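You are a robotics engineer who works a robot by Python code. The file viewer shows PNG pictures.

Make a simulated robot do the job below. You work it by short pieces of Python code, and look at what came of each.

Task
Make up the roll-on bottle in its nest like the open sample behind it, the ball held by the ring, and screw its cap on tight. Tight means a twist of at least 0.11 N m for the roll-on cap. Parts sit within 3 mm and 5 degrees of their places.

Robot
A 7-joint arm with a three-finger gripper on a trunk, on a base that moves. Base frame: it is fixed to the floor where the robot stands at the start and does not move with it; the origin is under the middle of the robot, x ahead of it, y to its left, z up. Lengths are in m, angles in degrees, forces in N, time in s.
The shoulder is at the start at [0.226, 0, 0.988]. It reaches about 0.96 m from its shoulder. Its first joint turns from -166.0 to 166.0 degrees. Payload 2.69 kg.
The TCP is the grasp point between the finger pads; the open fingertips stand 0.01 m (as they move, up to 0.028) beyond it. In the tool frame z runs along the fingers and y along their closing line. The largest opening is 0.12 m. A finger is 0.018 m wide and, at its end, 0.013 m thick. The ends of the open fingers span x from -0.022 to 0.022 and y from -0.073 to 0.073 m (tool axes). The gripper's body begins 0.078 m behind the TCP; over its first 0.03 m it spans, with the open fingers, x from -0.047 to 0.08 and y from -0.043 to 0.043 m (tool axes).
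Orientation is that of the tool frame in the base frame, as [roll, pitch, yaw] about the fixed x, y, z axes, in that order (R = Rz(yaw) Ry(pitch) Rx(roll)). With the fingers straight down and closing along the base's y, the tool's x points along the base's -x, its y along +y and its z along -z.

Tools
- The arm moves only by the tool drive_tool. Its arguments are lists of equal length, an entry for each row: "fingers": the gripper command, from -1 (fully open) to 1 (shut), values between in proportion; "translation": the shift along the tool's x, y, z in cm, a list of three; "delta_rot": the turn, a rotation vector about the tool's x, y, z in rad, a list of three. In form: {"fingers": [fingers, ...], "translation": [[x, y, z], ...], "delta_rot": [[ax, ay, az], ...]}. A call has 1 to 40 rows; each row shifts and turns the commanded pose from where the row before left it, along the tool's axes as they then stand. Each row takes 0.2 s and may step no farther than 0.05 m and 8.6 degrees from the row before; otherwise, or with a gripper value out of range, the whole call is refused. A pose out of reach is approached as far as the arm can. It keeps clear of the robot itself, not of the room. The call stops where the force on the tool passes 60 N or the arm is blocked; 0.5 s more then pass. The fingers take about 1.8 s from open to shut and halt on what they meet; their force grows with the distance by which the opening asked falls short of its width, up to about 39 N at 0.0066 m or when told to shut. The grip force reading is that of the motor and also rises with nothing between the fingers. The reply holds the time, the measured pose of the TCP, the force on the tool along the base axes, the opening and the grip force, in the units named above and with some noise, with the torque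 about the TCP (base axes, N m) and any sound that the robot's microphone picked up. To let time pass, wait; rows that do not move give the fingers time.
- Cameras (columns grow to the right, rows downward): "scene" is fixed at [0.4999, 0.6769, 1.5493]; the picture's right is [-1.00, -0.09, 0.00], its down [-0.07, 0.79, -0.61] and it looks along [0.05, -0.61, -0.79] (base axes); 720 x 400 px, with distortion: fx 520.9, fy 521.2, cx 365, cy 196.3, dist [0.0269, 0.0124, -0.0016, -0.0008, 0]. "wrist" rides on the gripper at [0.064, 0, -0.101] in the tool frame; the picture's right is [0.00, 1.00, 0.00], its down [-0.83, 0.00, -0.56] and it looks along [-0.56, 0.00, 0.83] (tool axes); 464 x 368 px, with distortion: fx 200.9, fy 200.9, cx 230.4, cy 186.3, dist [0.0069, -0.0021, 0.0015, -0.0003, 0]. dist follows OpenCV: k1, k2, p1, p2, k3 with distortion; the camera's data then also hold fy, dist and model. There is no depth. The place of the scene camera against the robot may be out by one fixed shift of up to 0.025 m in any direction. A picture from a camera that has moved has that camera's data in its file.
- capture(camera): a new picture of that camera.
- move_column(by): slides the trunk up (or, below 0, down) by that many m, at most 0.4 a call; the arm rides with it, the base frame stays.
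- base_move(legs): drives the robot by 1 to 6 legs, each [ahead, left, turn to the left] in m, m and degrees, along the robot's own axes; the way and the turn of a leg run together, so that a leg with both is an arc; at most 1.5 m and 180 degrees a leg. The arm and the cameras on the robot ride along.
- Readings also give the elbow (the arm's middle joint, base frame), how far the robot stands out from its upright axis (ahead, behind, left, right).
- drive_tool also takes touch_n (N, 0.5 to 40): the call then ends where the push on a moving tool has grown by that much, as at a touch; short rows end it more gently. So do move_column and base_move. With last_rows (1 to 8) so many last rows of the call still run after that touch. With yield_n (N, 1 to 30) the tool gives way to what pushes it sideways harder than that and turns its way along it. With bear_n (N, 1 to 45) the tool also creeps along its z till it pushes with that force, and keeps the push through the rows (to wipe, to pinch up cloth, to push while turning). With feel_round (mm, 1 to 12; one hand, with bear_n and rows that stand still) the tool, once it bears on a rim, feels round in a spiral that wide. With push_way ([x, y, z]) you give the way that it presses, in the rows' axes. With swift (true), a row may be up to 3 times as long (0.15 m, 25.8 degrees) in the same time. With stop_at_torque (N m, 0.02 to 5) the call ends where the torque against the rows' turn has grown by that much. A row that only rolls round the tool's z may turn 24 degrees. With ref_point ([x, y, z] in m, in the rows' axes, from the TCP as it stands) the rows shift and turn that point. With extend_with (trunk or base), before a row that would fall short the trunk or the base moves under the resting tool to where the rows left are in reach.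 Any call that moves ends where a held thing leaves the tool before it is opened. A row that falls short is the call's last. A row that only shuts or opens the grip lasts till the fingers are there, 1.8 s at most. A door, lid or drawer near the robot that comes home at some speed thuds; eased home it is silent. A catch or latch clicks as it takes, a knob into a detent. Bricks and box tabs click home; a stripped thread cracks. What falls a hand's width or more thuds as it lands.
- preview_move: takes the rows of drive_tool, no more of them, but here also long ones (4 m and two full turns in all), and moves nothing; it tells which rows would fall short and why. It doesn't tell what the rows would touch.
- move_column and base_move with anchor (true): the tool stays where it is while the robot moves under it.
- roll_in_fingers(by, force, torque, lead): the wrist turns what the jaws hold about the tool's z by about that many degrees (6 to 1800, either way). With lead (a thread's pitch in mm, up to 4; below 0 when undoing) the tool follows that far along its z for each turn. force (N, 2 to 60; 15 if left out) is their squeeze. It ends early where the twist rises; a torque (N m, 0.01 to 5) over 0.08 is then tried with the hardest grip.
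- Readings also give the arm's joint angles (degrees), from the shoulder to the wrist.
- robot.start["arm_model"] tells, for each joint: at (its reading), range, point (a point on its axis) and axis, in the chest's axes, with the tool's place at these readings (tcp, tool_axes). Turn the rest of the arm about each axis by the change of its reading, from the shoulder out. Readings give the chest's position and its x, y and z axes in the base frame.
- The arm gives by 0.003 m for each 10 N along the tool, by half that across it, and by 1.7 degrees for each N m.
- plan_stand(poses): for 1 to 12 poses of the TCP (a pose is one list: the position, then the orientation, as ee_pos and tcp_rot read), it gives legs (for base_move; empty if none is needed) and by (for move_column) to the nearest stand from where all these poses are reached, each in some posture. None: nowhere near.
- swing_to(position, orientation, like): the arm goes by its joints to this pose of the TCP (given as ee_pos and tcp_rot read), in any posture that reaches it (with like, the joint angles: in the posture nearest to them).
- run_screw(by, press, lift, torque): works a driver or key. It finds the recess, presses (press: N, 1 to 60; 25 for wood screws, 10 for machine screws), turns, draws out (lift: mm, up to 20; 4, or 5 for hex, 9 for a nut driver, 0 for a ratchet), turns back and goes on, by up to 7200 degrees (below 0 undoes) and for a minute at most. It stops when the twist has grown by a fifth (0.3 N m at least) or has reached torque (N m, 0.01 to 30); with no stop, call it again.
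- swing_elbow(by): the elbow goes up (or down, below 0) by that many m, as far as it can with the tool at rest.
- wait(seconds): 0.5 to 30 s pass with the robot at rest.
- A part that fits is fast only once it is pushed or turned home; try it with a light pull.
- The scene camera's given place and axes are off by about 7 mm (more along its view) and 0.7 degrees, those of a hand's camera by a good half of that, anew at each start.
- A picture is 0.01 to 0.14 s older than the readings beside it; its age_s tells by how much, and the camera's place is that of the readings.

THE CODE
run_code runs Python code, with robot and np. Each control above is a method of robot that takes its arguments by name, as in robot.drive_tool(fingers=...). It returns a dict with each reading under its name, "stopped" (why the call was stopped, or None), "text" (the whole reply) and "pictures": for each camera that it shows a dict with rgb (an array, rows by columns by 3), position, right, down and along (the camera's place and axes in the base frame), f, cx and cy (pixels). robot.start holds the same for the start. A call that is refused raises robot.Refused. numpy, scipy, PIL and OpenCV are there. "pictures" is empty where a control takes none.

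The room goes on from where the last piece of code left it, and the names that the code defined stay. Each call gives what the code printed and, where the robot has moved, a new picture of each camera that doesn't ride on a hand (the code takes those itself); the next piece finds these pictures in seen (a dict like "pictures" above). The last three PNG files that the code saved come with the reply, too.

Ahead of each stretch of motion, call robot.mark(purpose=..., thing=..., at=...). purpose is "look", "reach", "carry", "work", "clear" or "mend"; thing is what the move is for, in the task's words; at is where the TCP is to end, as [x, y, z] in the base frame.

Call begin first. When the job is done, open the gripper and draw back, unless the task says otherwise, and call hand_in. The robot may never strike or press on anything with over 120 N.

Request:
begin()

```text
The code runs in /workdir/runs/start0.
time_s: 0.0
ee_pos: [0.3691, -0.1627, 1.0303]
tcp_rot: [-180.0, 0.1, 180.0]
wrist_force: [0.5, -0.6, 0.0]
torque: [0.04, 0.0, 0.0]
opening: 0.12
grip_force: 0.0
joint angles: [-26.0, 108.0, 40.2, 133.0, 40.4, 108.7, 56.0]
elbow: [0.5354, 0.1264, 1.1254]
trunk travel left (down, up): [-0.565, 0.048]
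robot x, y, heading: [0.0008, 0.006, -0.2]
stands out: [0.616, 0.306, 0.306, 0.306]
chest position: [0.125, -0.0008, 0.9875]
chest axes: [[1.0, 0.0, 0.0], [0.0, 1.0, 0.0], [0.0, 0.0, 1.0]]
at 0 s; pictures: scene
```

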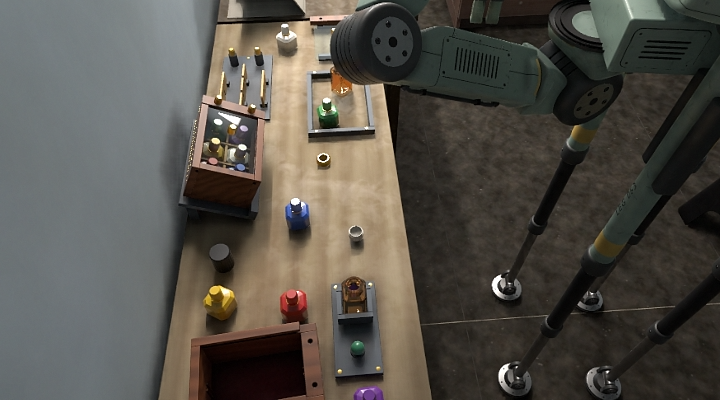

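```python
import cv2, json
from PIL import Image
print({k:v for k,v in robot.start.items() if k not in('pictures',)})
s=robot.capture(camera='scene'); w=robot.capture(camera='wrist')
print(s['text']); 
S=s['pictures']['scene']; W=w['pictures']['wrist']
print({k:v for k,v in S.items() if k!='rgb'}); print({k:v for k,v in W.items() if k!='rgb'})
Image.fromarray(S['rgb']).resize((2160,1200),Image.LANCZOS).save('s.png')
Image.fromarray(W['rgb']).resize((464*3,368*3),Image.LANCZOS).save('w.png')
```

```text
{'stopped': None, 'text': 'time_s: 0.0\nee_pos: [0.3691, -0.1627, 1.0303]\ntcp_rot: [-180.0, 0.1, 180.0]\nwrist_force: [0.5, -0.6, 0.0]\ntorque: [0.04, 0.0, 0.0]\nopening: 0.12\ngrip_force: 0.0\njoint angles: [-26.0, 108.0, 40.2, 133.0, 40.4, 108.7, 56.0]\nelbow: [0.5354, 0.1264, 1.1254]\ntrunk travel left (down, up): [-0.565, 0.048]\nrobot x, y, heading: [0.0008, 0.006, -0.2]\nstands out: [0.616, 0.306, 0.306, 0.306]\nchest position: [0.125, -0.0008, 0.9875]\nchest axes: [[1.0, 0.0, 0.0], [0.0, 1.0, 0.0], [0.0, 0.0, 1.0]]', 'time_s': 0.0, 'ee_pos': [0.3691, -0.1627, 1.0303], 'tcp_rot': [-180.0, 0.1, 180.0], 'wrist_force': [0.5, -0.6, 0.0], 'torque': [0.04, 0.0, 0.0], 'opening': 0.12, 'grip_force': 0.0, 'joint angles': [-26.0, 108.0, 40.2, 133.0, 40.4, 108.7, 56.0], 'elbow': [0.5354, 0.1264, 1.1254], 'trunk travel left (down, up)': [-0.565, 0.048], 'robot x, y, heading': [0.0008, 0.006, -0.2], 'stands out': [0.616, 0.306, 0.306, 0.306], 'chest position': [0.125, -0.0008, 0.9875], 'chest axes': [[1.0, 0.0, 0.0], [0.0, 1.0, 0.0], [0.0, 0.0, 1.0]], 'arm_model': {'at': [-26.02, 107.98, 40.21, 132.95, 40.43, 108.74, 55.97], 'range': [[-164.0, 164.0], [-66.0, 124.0], [-147.0, 147.0], [2.0, 147.0], [-164.0, 164.0], [-115.0, 115.0], [-172.0, 172.0]], 'point': [[0.1, 0.0, 0.1], [0.1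, 0.0, 0.0], [0.1923, 0.0451, 0.0333], [0.4102, 0.1261, 0.1368], [0.3729, 0.03, 0.1992], [0.2431, -0.162, 0.2779], [0.2431, -0.162, 0.2079]], 'axis': [[0.0, 0.0, -1.0], [0.4387, -0.8986, 0.0], [0.8547, 0.4173, 0.3087], [0.5141, -0.5988, -0.614], [-0.5302, -0.7846, 0.3213], [0.8286, -0.5599, 0.0001], [0.0, -0.0001, -1.0]], 'slides': [False, False, False, False, False, False, False], 'tcp': [0.2431, -0.162, 0.0425], 'tool_axes': [[-1.0, 0.0003, 0.0], [0.0003, 1.0, -0.0001], [0.0, -0.0001, -1.0]]}}
taken
{'position': array([0.4999, 0.6769, 1.5493]), 'right': array([-0.9964, -0.0851,  0.    ]), 'down': array([-0.0675,  0.7909, -0.6083]), 'along': array([ 0.0517, -0.606 , -0.7937]), 'f': 520.9, 'cx': 365.0, 'cy': 196.3, 'fy': 521.2, 'dist': array([ 0.0269,  0.0124, -0.0016, -0.0008,  0.    ]), 'model': 'radial', 'age_s': 0.068}
{'position': array([ 0.3059, -0.1616,  1.1318]), 'right': array([-0.0043,  1.    , -0.0014]), 'down': array([0.8312, 0.0043, 0.556 ]), 'along': array([ 0.5559,  0.0013, -0.8312]), 'f': 200.9, 'cx': 230.4, 'cy': 186.3, 'fy': 200.9, 'dist': array([ 0.0069, -0.0021,  0.0015, -0.0003,  0.    ]), 'model': 'radial', 'age_s': 0.081}
at 0 s; pictures: w.png
```

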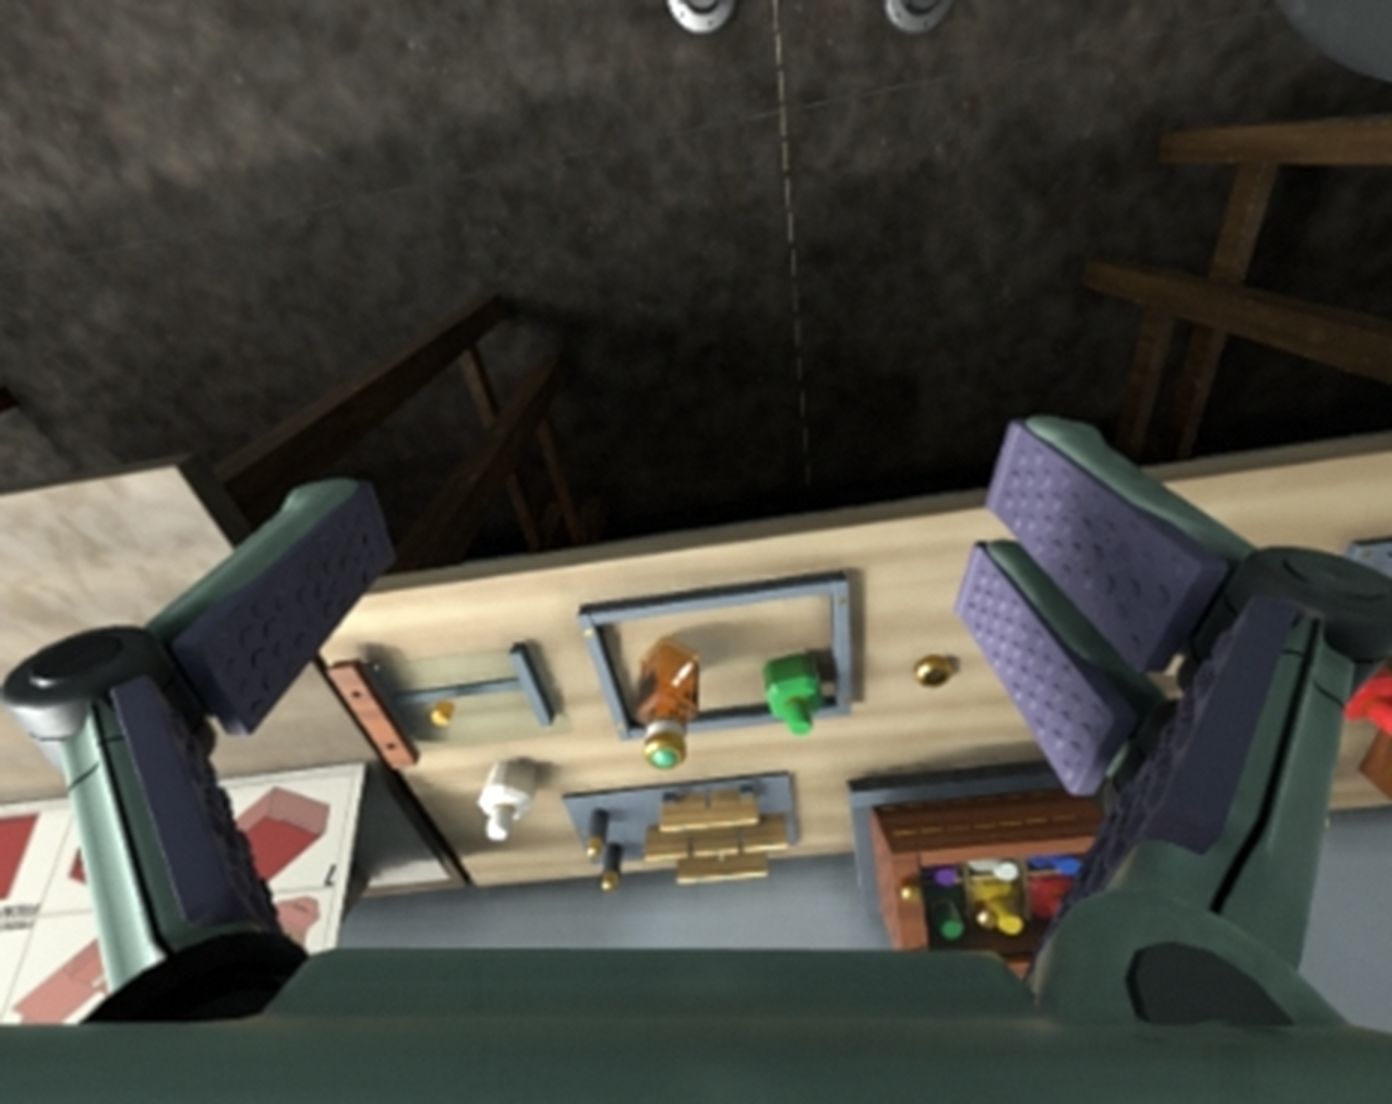

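View /workdir/runs/start0/s.png

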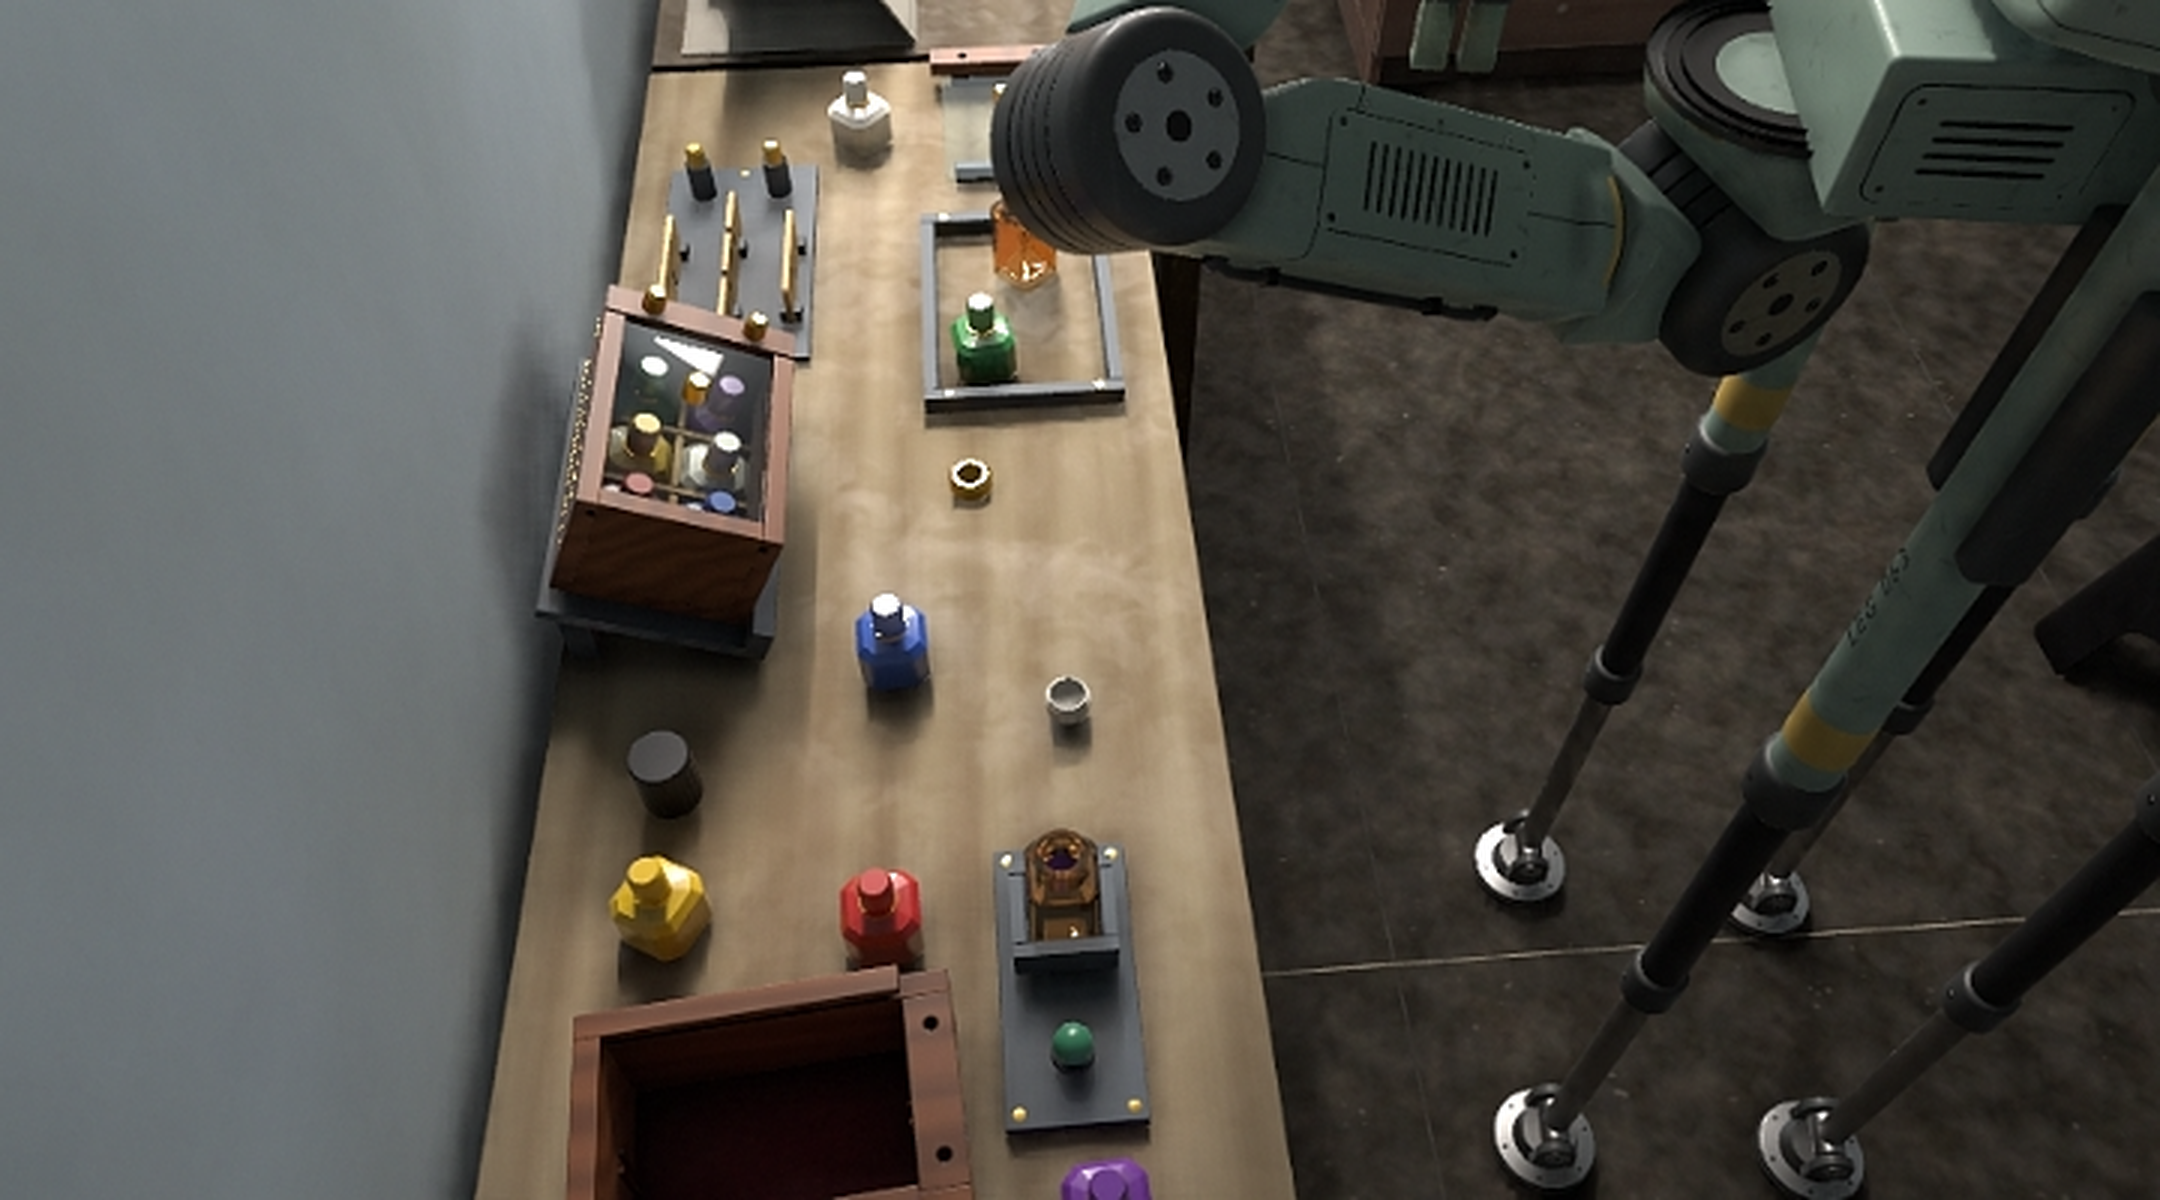

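```python
def ray(C,u,v):
    K=np.array([[C['f'],0,C['cx']],[0,C.get('fy',C['f']),C['cy']],[0,0,1]])
    p=cv2.undistortPoints(np.array([[[u,v]]],float),K,np.array(C['dist'],float))[0,0]
    d=p[0]*np.array(C['right'])+p[1]*np.array(C['down'])+np.array(C['along'])
    return np.array(C['position']),d/np.linalg.norm(d)
def proj(C,P):
    P=np.atleast_2d(P)-np.array(C['position'])
    X=np.stack([P@C['right'],P@C['down'],P@C['along']],1)
    K=np.array([[C['f'],0,C['cx']],[0,C.get('fy',C['f']),C['cy']],[0,0,1]])
    return cv2.projectPoints(X.astype(float),np.zeros(3),np.zeros(3),K,np.array(C['dist'],float))[0][:,0]
def onz(C,u,v,z):
    o,d=ray(C,u,v); return o+d*(z-o[2])/d[2]
def tri(obs):
    A=np.zeros((3,3));b=np.zeros(3);rs=[ray(*o) for o in obs]
    for o,d in rs:
        M=np.eye(3)-np.outer(d,d);A+=M;b+=M@o
    P=np.linalg.solve(A,b)
    return P,[round(float(np.linalg.norm(np.cross(P-o,d))),4) for o,d in rs]
def avg(cam,n=8):
    ps=[robot.capture(camera=cam)['pictures'][cam] for i in range(n)]
    C=dict(ps[-1]); C['rgb']=np.mean([p['rgb'].astype(float) for p in ps],0).clip(0,255).astype(np.uint8)
    for k in('position','right','down','along'): C[k]=np.mean([p[k] for p in ps],0)
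    return C
def crop(C,u,v,r,k=12,gam=1.0):
    im=C['rgb']; 
    M=np.array([[k,0,-k*(u-r)],[0,k,-k*(v-r)]],float)
    o=cv2.warpAffine(im,M,(int(2*r*k),int(2*r*k)),flags=cv2.INTER_CUBIC)
    if gam!=1: o=(255*(o/255.)**gam).astype(np.uint8)
    return o
S=avg('scene'); W=avg('wrist'); S0=S; W0=W
a=np.vstack([np.hstack([crop(S,354,300,25),crop(S,357,348,25),crop(S,356,234,25)]),np.hstack([crop(S,323,160,25),crop(S,221,257,25,gam=.7),crop(W,222,234,25)])])
Image.fromarray(a).save('a.png')
Image.fromarray(np.hstack([crop(S,340,110,50,9),crop(W,245,225,75,6)])).save('b.png')
```

```text
at 0 s; pictures: a.png, b.png
```

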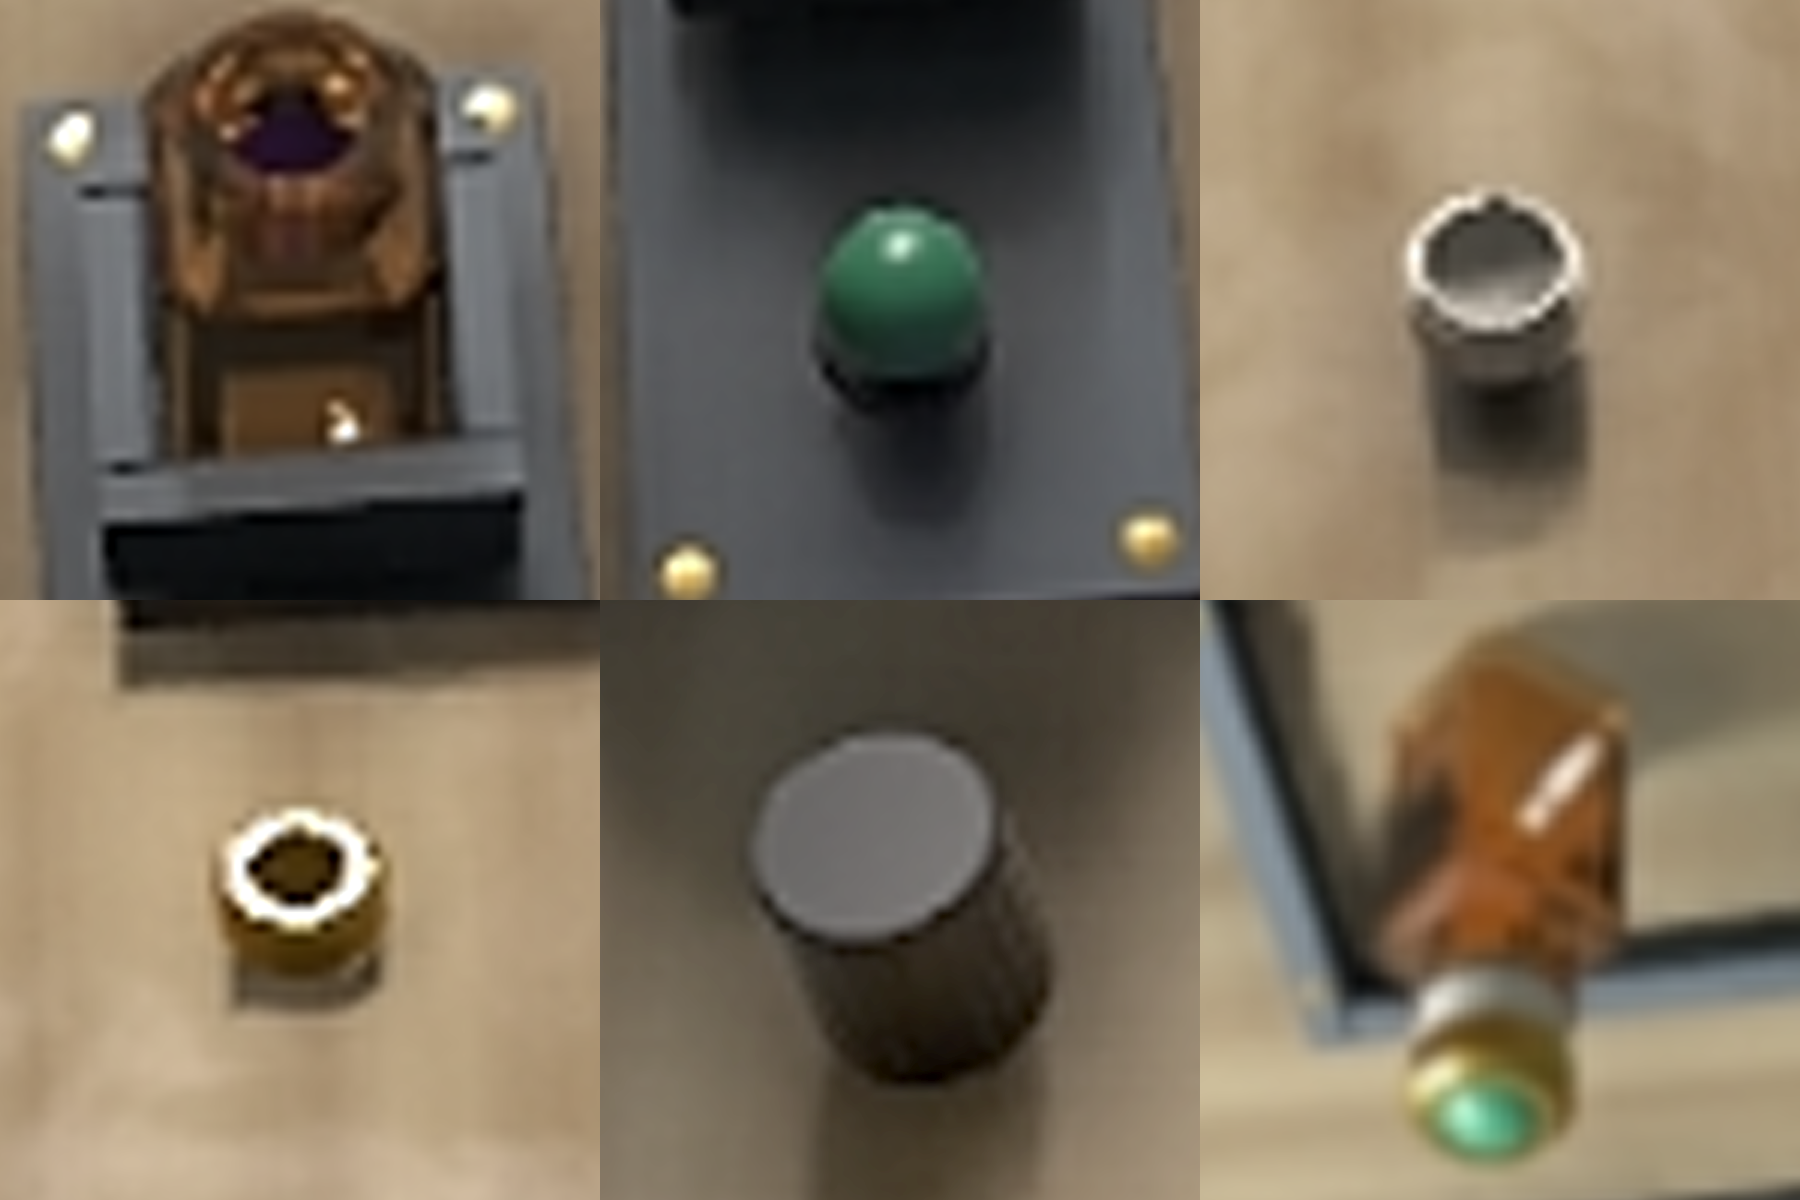

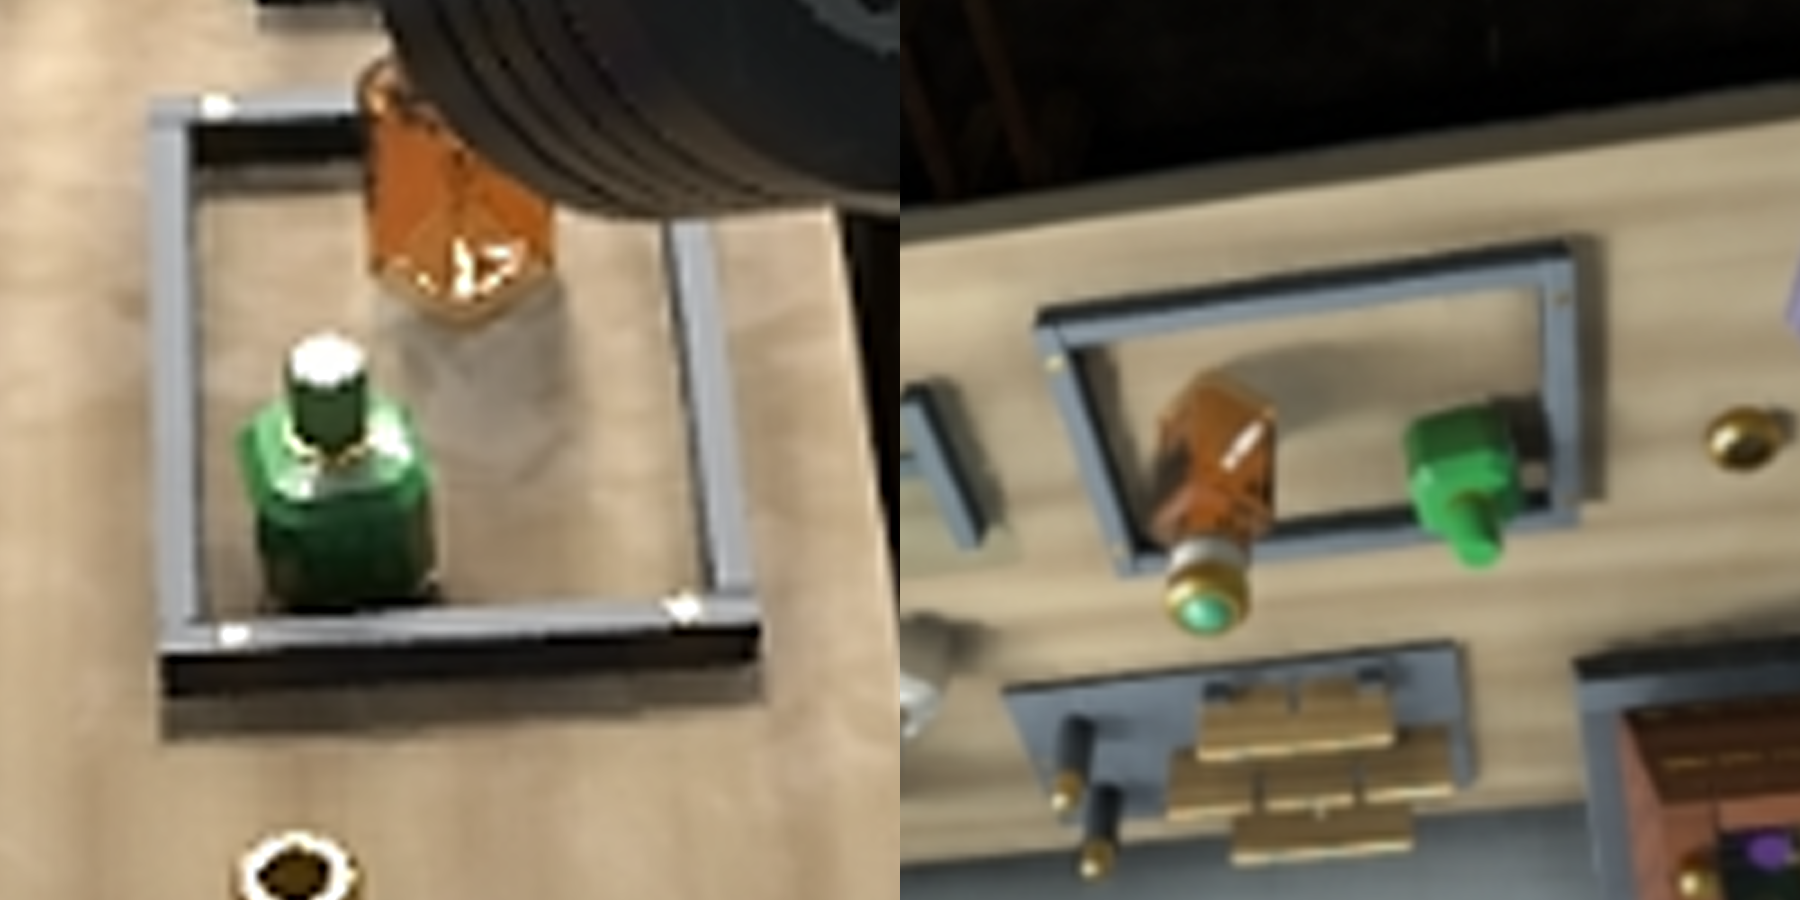

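```python
for n,a,b in [('scr1',(314,71.6),(206.8,241.7)),('scr2',(365.8,127.4),(280.3,199.7)),('green',(326.3,99.9),(266.7,241.5)),('ring',(322.8,157.3),(310.3,223.7)),('white top',(284.7,26),(166,276)),('post1',(257,49),(198,282)),('post2',(231.3,50.3),(203,294)),('corner',(217,24),(157,295))]:
    print(n,tri([(S,*a),(W,*b)]))
for z in (0.74,0.76,0.78):
  print(z)
  for n,uv,h in [('cup',(355.5,230.5),.03),('ball',(357.2,347.3),.025),('neck',(353.5,283.5),.09),('cap',(219,251.6),.05),('ring',(322.8,157.3),.012),('blue',(295,202),.07),('red',(291.6,294.5),.07),('yellow',(215.5,290),.07),('edge',(385,87),0),('edge2',(431,399),0)]:
    print(' ',n,onz(S,*uv,z+h).round(4))
```

```text
scr1 (array([ 0.68637207, -0.21850275,  0.80710172]), [0.0033, 0.0033])
scr2 (array([ 0.5589469 , -0.06014421,  0.80672199]), [0.003, 0.003])
green (array([ 0.63889946, -0.08620816,  0.84778632]), [0.004, 0.004])
ring (array([0.63436884, 0.02021561, 0.79900991]), [0.0039, 0.0039])
white top (array([ 0.76444665, -0.31928953,  0.84666785]), [0.0035, 0.0035])
post1 (array([ 0.81373296, -0.24756554,  0.83380221]), [0.0048, 0.0048])
post2 (array([ 0.86840684, -0.23758619,  0.83510464]), [0.0038, 0.0038])
corner (array([ 0.95113442, -0.39335063,  0.79185404]), [0.0014, 0.0014])
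0.74
  cup [0.5611 0.1604 0.77  ]
  ball [0.5379 0.373  0.765 ]
  neck [0.55   0.2979 0.83  ]
  cap [0.7857 0.2359 0.79  ]
  ring [ 0.6463 -0.0245  0.752 ]
  blue [0.6706 0.1357 0.81  ]
  red [0.6458 0.3146 0.81  ]
  yellow [0.7657 0.3168 0.81  ]
  edge [ 0.5334 -0.264   0.74  ]
  edge2 [0.421  0.4332 0.74  ]
0.76
  cup [0.5595 0.1736 0.79  ]
  ball [0.5369 0.3807 0.785 ]
  neck [0.5486 0.3085 0.85  ]
  cap [0.7782 0.2475 0.81  ]
  ring [ 0.6426 -0.0069  0.772 ]
  blue [0.6659 0.1503 0.83  ]
  red [0.6418 0.3244 0.83  ]
  yellow [0.7585 0.3265 0.83  ]
  edge [ 0.5326 -0.2407  0.76  ]
  edge2 [0.4229 0.4393 0.76  ]
0.78
  cup [0.5579 0.1869 0.81  ]
  ball [0.536  0.3885 0.805 ]
  neck [0.5472 0.319  0.87  ]
  cap [0.7707 0.2591 0.83  ]
  ring [0.639  0.0107 0.792 ]
  blue [0.6613 0.165  0.85  ]
  red [0.6379 0.3342 0.85  ]
  yellow [0.7513 0.3363 0.85  ]
  edge [ 0.5318 -0.2175  0.78  ]
  edge2 [0.4249 0.4453 0.78  ]
at 0 s; pictures: none, as the robot has not moved
```

```python
from scipy.spatial.transform import Rotation as Rot
from scipy.optimize import least_squares
def Rm(rpy): return Rot.from_euler('xyz',rpy,degrees=True).as_matrix()
st=robot.start
print(s.keys(), w.keys())
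R0=Rm(st['tcp_rot']);p0=np.array(st['ee_pos'])
print('cam in tool',R0.T@(W['position']-p0),R0.T@W['right'],R0.T@W['down'],R0.T@W['along'])
pts=np.array([[.009,-.06,.01],[-.009,-.06,.01],[.022,.06,.01],[.004,.06,.01],[-.004,.06,.01],[-.022,.06,.01]])
uv=proj(W,p0+pts@R0.T);print(uv)
def show(C,u,v,r,k,pts=[],gam=1,col=(255,0,0)):
    o=crop(C,u,v,r,k,gam).copy()
    for q in pts: cv2.circle(o,(int(round((q[0]-u+r)*k)),int(round((q[1]-v+r)*k))),2,col,-1)
    return o
Image.fromarray(np.hstack([show(W,100,200,50,9,uv,.7),show(W,360,185,50,9,uv,.7)])).save('a.png')
def rel(pa,Ra,pb,Rb):
    return (Ra.T@(np.array(pb)-pa)*100).tolist(),Rot.from_matrix(Ra.T@Rb).as_rotvec().tolist()
Rd=Rm([180,0,180])
way=[[.558,.19,.92],[.558,.19,.82],[.558,.19,.93],[.547,.322,.93],[.536,.39,.93],[.536,.39,.82],[.536,.39,.95],[.635,.02,.95],[.635,.02,.81],[.635,.02,.95],[.77,.262,.95],[.77,.262,.83]]
T=[];D=[];pa,Ra=p0,R0
for q in way:
    t,d=rel(pa,Ra,q,Rd);T.append(t);D.append(d);pa,Ra=np.array(q),Rd
r=robot.preview_move(fingers=[0]*len(T),translation=T,delta_rot=D);print(r)
```

```text
dict_keys(['stopped', 'text', 'taken', 'pictures']) dict_keys(['stopped', 'text', 'taken', 'pictures'])
cam in tool [ 0.06302275  0.0011     -0.10161015] [0.00430244 1.         0.00139249] [-0.83216914  0.0043     -0.55454844] [-0.55444844  0.0013      0.83216896]
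[[130.10152762 158.18642627]
 [137.52525394 182.99744695]
 [332.71457808 138.59547749]
 [324.46408931 166.33302948]
 [321.20854594 177.29700017]
 [314.64509883 199.43745667]]
{'stopped': None, 'text': 'would fall short: row 5, 6, 7 (row 5: joint 6, 7 at its end (1 is at the shoulder); short by 0.035 m and 0.0 degrees; another posture of the arm reaches the last pose; with extend_with the robot looks for a place from which the rows are in reach)', 'would fall short': 'row 5, 6, 7 (row 5: joint 6, 7 at its end (1 is at the shoulder); short by 0.035 m and 0.0 degrees; another posture of the arm reaches the last pose; with extend_with the robot looks for a place from which the rows are in reach)', 'pictures': {}}
at 0 s; pictures: scene, a.png
```

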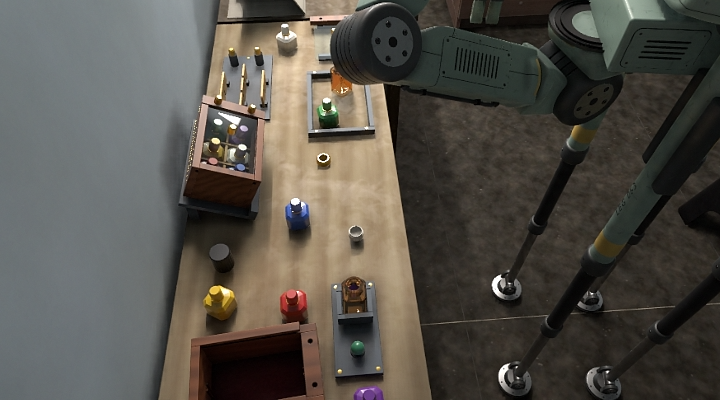

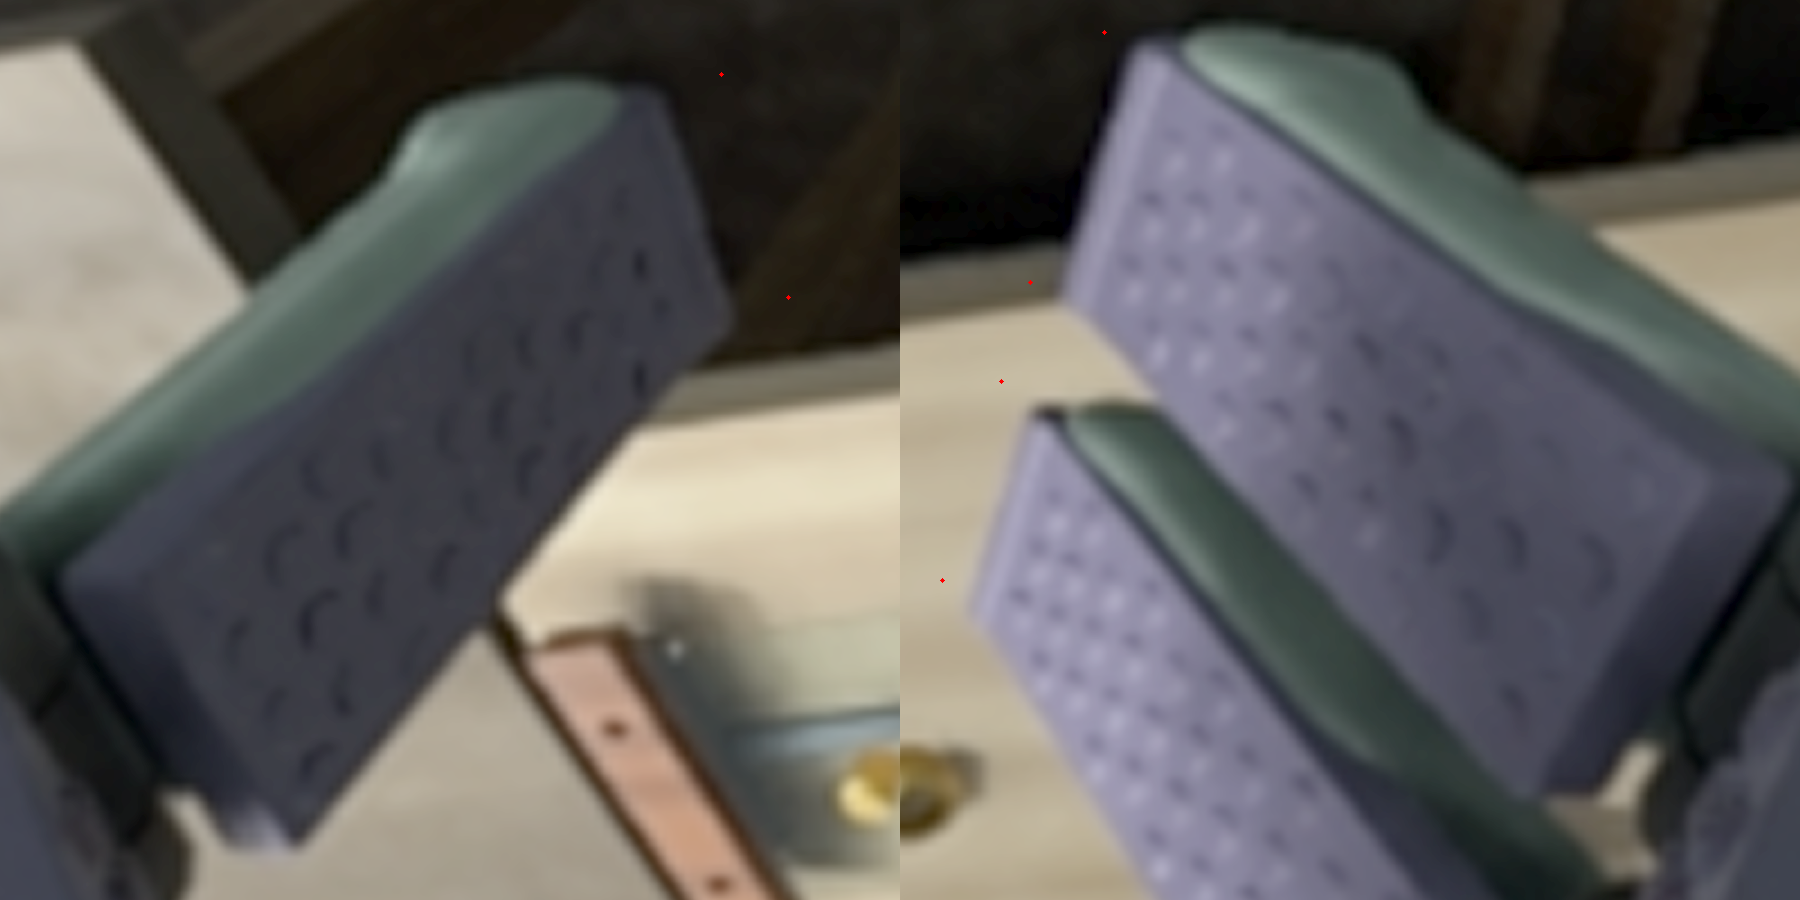

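```python
obs=np.array([(123.3,160),(131.7,186.1),(336.1,139.2),(328,168.1),(324.8,180.8),(317.8,202.8)])
def f(x):
    C=dict(W);C['position']=W['position']+R0@x
    return (proj(C,p0+pts@R0.T)-obs).ravel()
o=least_squares(f,np.zeros(3));print(o.x,o.fun.round(1),R0.T@(W['position']-p0)+o.x)
for i in range(4):
    c=robot.capture(camera='wrist')['pictures']['wrist'];print(c['position'],c['right'],c['along'])
def RY(y): return Rot.from_euler('z',y,degrees=True).as_matrix()@Rd
for yaw in (20,45,70,95,130):
    way=[[.558,.19,.92],[.558,.19,.83],[.558,.19,.94],[.547,.322,.94],[.547,.322,.90],[.547,.322,.94],[.536,.39,.94],[.536,.39,.82],[.536,.39,.94],[.547,.322,.94],[.635,.02,.93],[.635,.02,.81],[.635,.02,.93],[.547,.322,.94],[.77,.262,.94],[.77,.262,.83],[.77,.262,.96],[.547,.322,.97]]
    T=[];D=[];pa,Ra=p0,R0
    for q in way:
        t,d=rel(pa,Ra,q,RY(yaw));T.append(t);D.append(d);pa,Ra=np.array(q),RY(yaw)
    r=robot.preview_move(fingers=[0]*len(T),translation=T,delta_rot=D);print(yaw,r['text'])
AM=st['arm_model'];chest=np.array(st['chest position'])
def fk(q,ch=chest):
    R=np.eye(3);t=np.zeros(3);P=[]
    for i in range(7):
        a=np.array(AM['axis'][i]);a/=np.linalg.norm(a);p=np.array(AM['point'][i])
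        P.append(R@p+t+ch)
        Ri=Rot.from_rotvec(a*np.radians(q[i]-AM['at'][i])).as_matrix()
        t=R@(p-Ri@p)+t;R=R@Ri
    return R@np.array(AM['tcp'])+t+ch,R@np.array(AM['tool_axes']).T,P
rg=np.array(AM['range'])
def ik(p,R,q0,ch=chest):
    def f(q):
        a,b,_=fk(q,ch);return np.r_[(a-p)*1000,Rot.from_matrix(R.T@b).as_rotvec()*300,(q-q0)*.002,q[5]*.005]
    o=least_squares(f,q0,bounds=(rg[:,0],rg[:,1]));return o.x,np.linalg.norm(o.fun[:6])
q=np.array(AM['at'])
for p in way:
    q,e=ik(np.array(p),RY(90),q);print(p,q.round(0),round(e,2),fk(q)[2][3].round(2))
```

```text
[-0.00180207  0.00083109  0.00620767] [ 0.   0.  -0.  -0.2  0.9  0.3 -0.1  0.5 -0.4 -0.8 -0.5  0.2] [ 0.06122068  0.00193109 -0.09540248]
[ 0.3059 -0.1616  1.1318] [-0.0043  1.     -0.0014] [ 0.5559  0.0013 -0.8312]
[ 0.3059 -0.1616  1.1318] [-0.0043  1.     -0.0014] [ 0.5559  0.0013 -0.8312]
[ 0.3059 -0.1616  1.1318] [-0.0043  1.     -0.0014] [ 0.5559  0.0013 -0.8312]
[ 0.3059 -0.1616  1.1318] [-0.0043  1.     -0.0014] [ 0.5559  0.0013 -0.8312]
20 every row is in reach
45 every row is in reach
70 every row is in reach
95 every row is in reach
130 every row is in reach
[0.558, 0.19, 0.92] [-99. 124.  80. 120.  56.  81.  68.] 0.0 [0.21 0.3  1.19]
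[0.558, 0.19, 0.83] [-95. 124.  94. 126.  63.  68.  66.] 0.0 [0.24 0.3  1.19]
[0.558, 0.19, 0.94] [-99. 124.  77. 119.  55.  84.  69.] 0.0 [0.21 0.3  1.2 ]
[0.547, 0.322, 0.94] [-104.  124.   86.  105.   56.   84.   89.] 0.0 [0.19 0.3  1.19]
[0.547, 0.322, 0.9] [-103.  124.   92.  108.   58.   79.   89.] 0.0 [0.19 0.3  1.19]
[0.547, 0.322, 0.94] [-104.  124.   86.  105.   56.   84.   89.] 0.0 [0.19 0.3  1.19]
[0.536, 0.39, 0.94] [-104.  124.   92.   96.   56.   85.  100.] 0.0 [0.19 0.3  1.19]
[0.536, 0.39, 0.82] [-100.  124.  109.  103.   58.   67.   99.] 0.0 [0.21 0.31 1.18]
[0.536, 0.39, 0.94] [-104.  124.   92.   96.   56.   85.  100.] 0.0 [0.19 0.3  1.19]
[0.547, 0.322, 0.94] [-104.  124.   86.  105.   56.   84.   89.] 0.0 [0.19 0.3  1.19]
[0.635, 0.02, 0.93] [-68. 124.  82. 115.  56.  82.  43.] 0.0 [0.37 0.26 1.19]
[0.635, 0.02, 0.81] [-63. 124. 101. 121.  64.  65.  41.] 0.0 [0.39 0.25 1.18]
[0.635, 0.02, 0.93] [-68. 124.  82. 115.  56.  82.  43.] 0.0 [0.37 0.26 1.19]
[0.547, 0.322, 0.94] [-104.  124.   86.  105.   56.   84.   89.] 0.0 [0.19 0.3  1.19]
[0.77, 0.262, 0.94] [-59. 124. 111.  69.  51.  86.  88.] 0.0 [0.41 0.25 1.18]
[0.77, 0.262, 0.83] [-55. 124. 128.  76.  45.  69.  90.] 0.0 [0.42 0.24 1.17]
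[0.77, 0.262, 0.96] [-59. 124. 108.  67.  52.  89.  88.] 0.0 [0.41 0.24 1.18]
[0.547, 0.322, 0.97] [-104.  124.   83.  103.   55.   89.   90.] 0.0 [0.19 0.29 1.19]
at 0 s; pictures: scene
```

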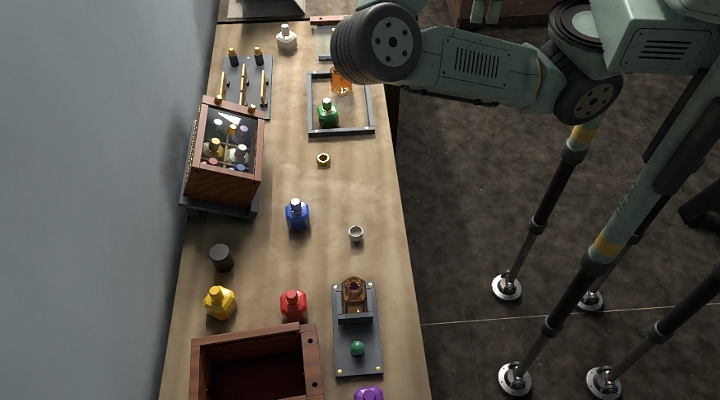

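```python
cur=dict(p=p0.copy(),R=R0.copy(),o=0.12)
last=st
def cmd(o): return float(np.clip(1-o/0.06,-1,1))
def brief(r):
    print({k:r[k] for k in r if k not in('pictures','text','chest axes','stands out','robot x, y, heading','trunk travel left (down, up)')})
def send(P,Rs,Os,**kw):
    global last
    T=[];D=[];pa,Ra=cur['p'],cur['R']
    for p,R in zip(P,Rs):
        t,d=rel(pa,Ra,p,R);T.append(t);D.append(d);pa,Ra=np.array(p,float),R
    r=robot.drive_tool(fingers=[cmd(o) for o in Os],translation=T,delta_rot=D,**kw)
    cur.update(p=pa,R=Ra,o=Os[-1]);last=r
    if r['stopped'] or kw.get('bear_n') or kw.get('yield_n'):
        cur.update(p=np.array(r['ee_pos']))
    brief(r);return r
def curve(way,rad=0.04):
    way=[np.array(w,float) for w in way];out=[way[0]]
    for a,b,c in zip(way,way[1:],way[2:]):
        la,lc=np.linalg.norm(a-b),np.linalg.norm(c-b)
        s=b+(a-b)/la*min(rad,la*.5);e=b+(c-b)/lc*min(rad,lc*.5)
        for t in np.linspace(0,1,15): out.append((1-t)**2*s+2*t*(1-t)*b+t*t*e)
    out.append(way[-1]);return np.array(out)
def go(way,R=None,o=None,v=0.18,rad=0.04,rspan=(0,1),ospan=(0,1),nmin=2,**kw):
    if np.ndim(way)==1: way=[way]
    R=cur['R'] if R is None else R;o=cur['o'] if o is None else o
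    c=curve([cur['p']]+list(way),rad);L=np.r_[0,np.cumsum(np.linalg.norm(np.diff(c,axis=0),axis=1))]
    rv=Rot.from_matrix(cur['R'].T@R).as_rotvec()
    n=int(min(40,max(nmin,np.ceil(1.5*L[-1]/(v*.2)),np.ceil(1.5*np.degrees(np.linalg.norm(rv))/8/(rspan[1]-rspan[0])))))
    t=np.arange(1,n+1)/n;s=3*t*t-2*t**3
    P=np.stack([np.interp(s*L[-1],L,c[:,i]) for i in range(3)],1)
    fr=lambda sp:np.clip((s-sp[0])/(sp[1]-sp[0]),0,1)
    return send(P,[cur['R']@Rot.from_rotvec(rv*a).as_matrix() for a in fr(rspan)],[cur['o']+(o-cur['o'])*a for a in fr(ospan)],**kw)
views={'0':W0};W0['p']=p0;W0['R']=R0;W0['cp']=p0
sviews={'0':S0}
def look(name,n=6):
    global W,S
    W=avg('wrist',n);S=avg('scene',n)
    W['p']=np.array(last['ee_pos']);W['R']=Rm(last['tcp_rot']);W['cp']=cur['p'].copy()
    views[name]=W;sviews[name]=S
    print('cam in tool',(W['R'].T@(W['position']-W['p'])).round(4),W['position'].round(4),W['right'].round(4),W['along'].round(4))
    M=np.array([[4,0,0],[0,4,0]],float)
    Image.fromarray(cv2.warpAffine(W['rgb'],M,(464*4,368*4),flags=cv2.INTER_CUBIC)).save(f'w{name}.png')
robot.mark(purpose='reach',thing='white ball housing of the roll-on bottle',at=[.558,.19,.83])
go([.475,.035,.985],RY(25),0.085,v=.22);look('1')
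go([.553,.18,.91],RY(45),0.05,v=.2);look('2')
```

```text
{'stopped': None, 'time_s': 2.1, 'ee_pos': [0.4759, 0.0371, 0.9844], 'tcp_rot': [179.7, -0.3, -155.1], 'wrist_force': [-0.4, 0.1, -0.3], 'torque': [0.0, 0.0, 0.02], 'opening': 0.086, 'grip_force': 0.1, 'joint angles': [-81.6, 105.8, 50.1, 134.3, 49.4, 104.8, 91.2], 'elbow': [0.303, 0.3309, 1.1067], "joints allow a turn about the tool's z of": [90.0, -20.0], 'chest position': [0.1258, -0.0011, 0.9877]}
cam in tool [ 0.0633 -0.001  -0.1013] [0.4196 0.0093 1.086 ] [-0.4248  0.9053  0.0047] [ 0.4983  0.2382 -0.8337]
{'stopped': None, 'time_s': 3.9, 'ee_pos': [0.554, 0.1823, 0.9068], 'tcp_rot': [179.9, -0.5, -135.2], 'wrist_force': [0.2, 0.5, -1.1], 'torque': [0.03, -0.01, 0.01], 'opening': 0.0496, 'grip_force': 0.0, 'joint angles': [-93.3, 103.4, 71.6, 122.6, 68.2, 97.9, 102.3], 'elbow': [0.239, 0.349, 1.0871], "joints allow a turn about the tool's z of": [70.0, -50.0], 'chest position': [0.1263, 0.0001, 0.9884]}
cam in tool [ 0.064   0.0002 -0.1023] [0.5092 0.1378 1.0097] [-0.7071  0.7071  0.0013] [ 0.3866  0.3881 -0.8367]
at 4 s; pictures: scene, w1.png, w2.png
```

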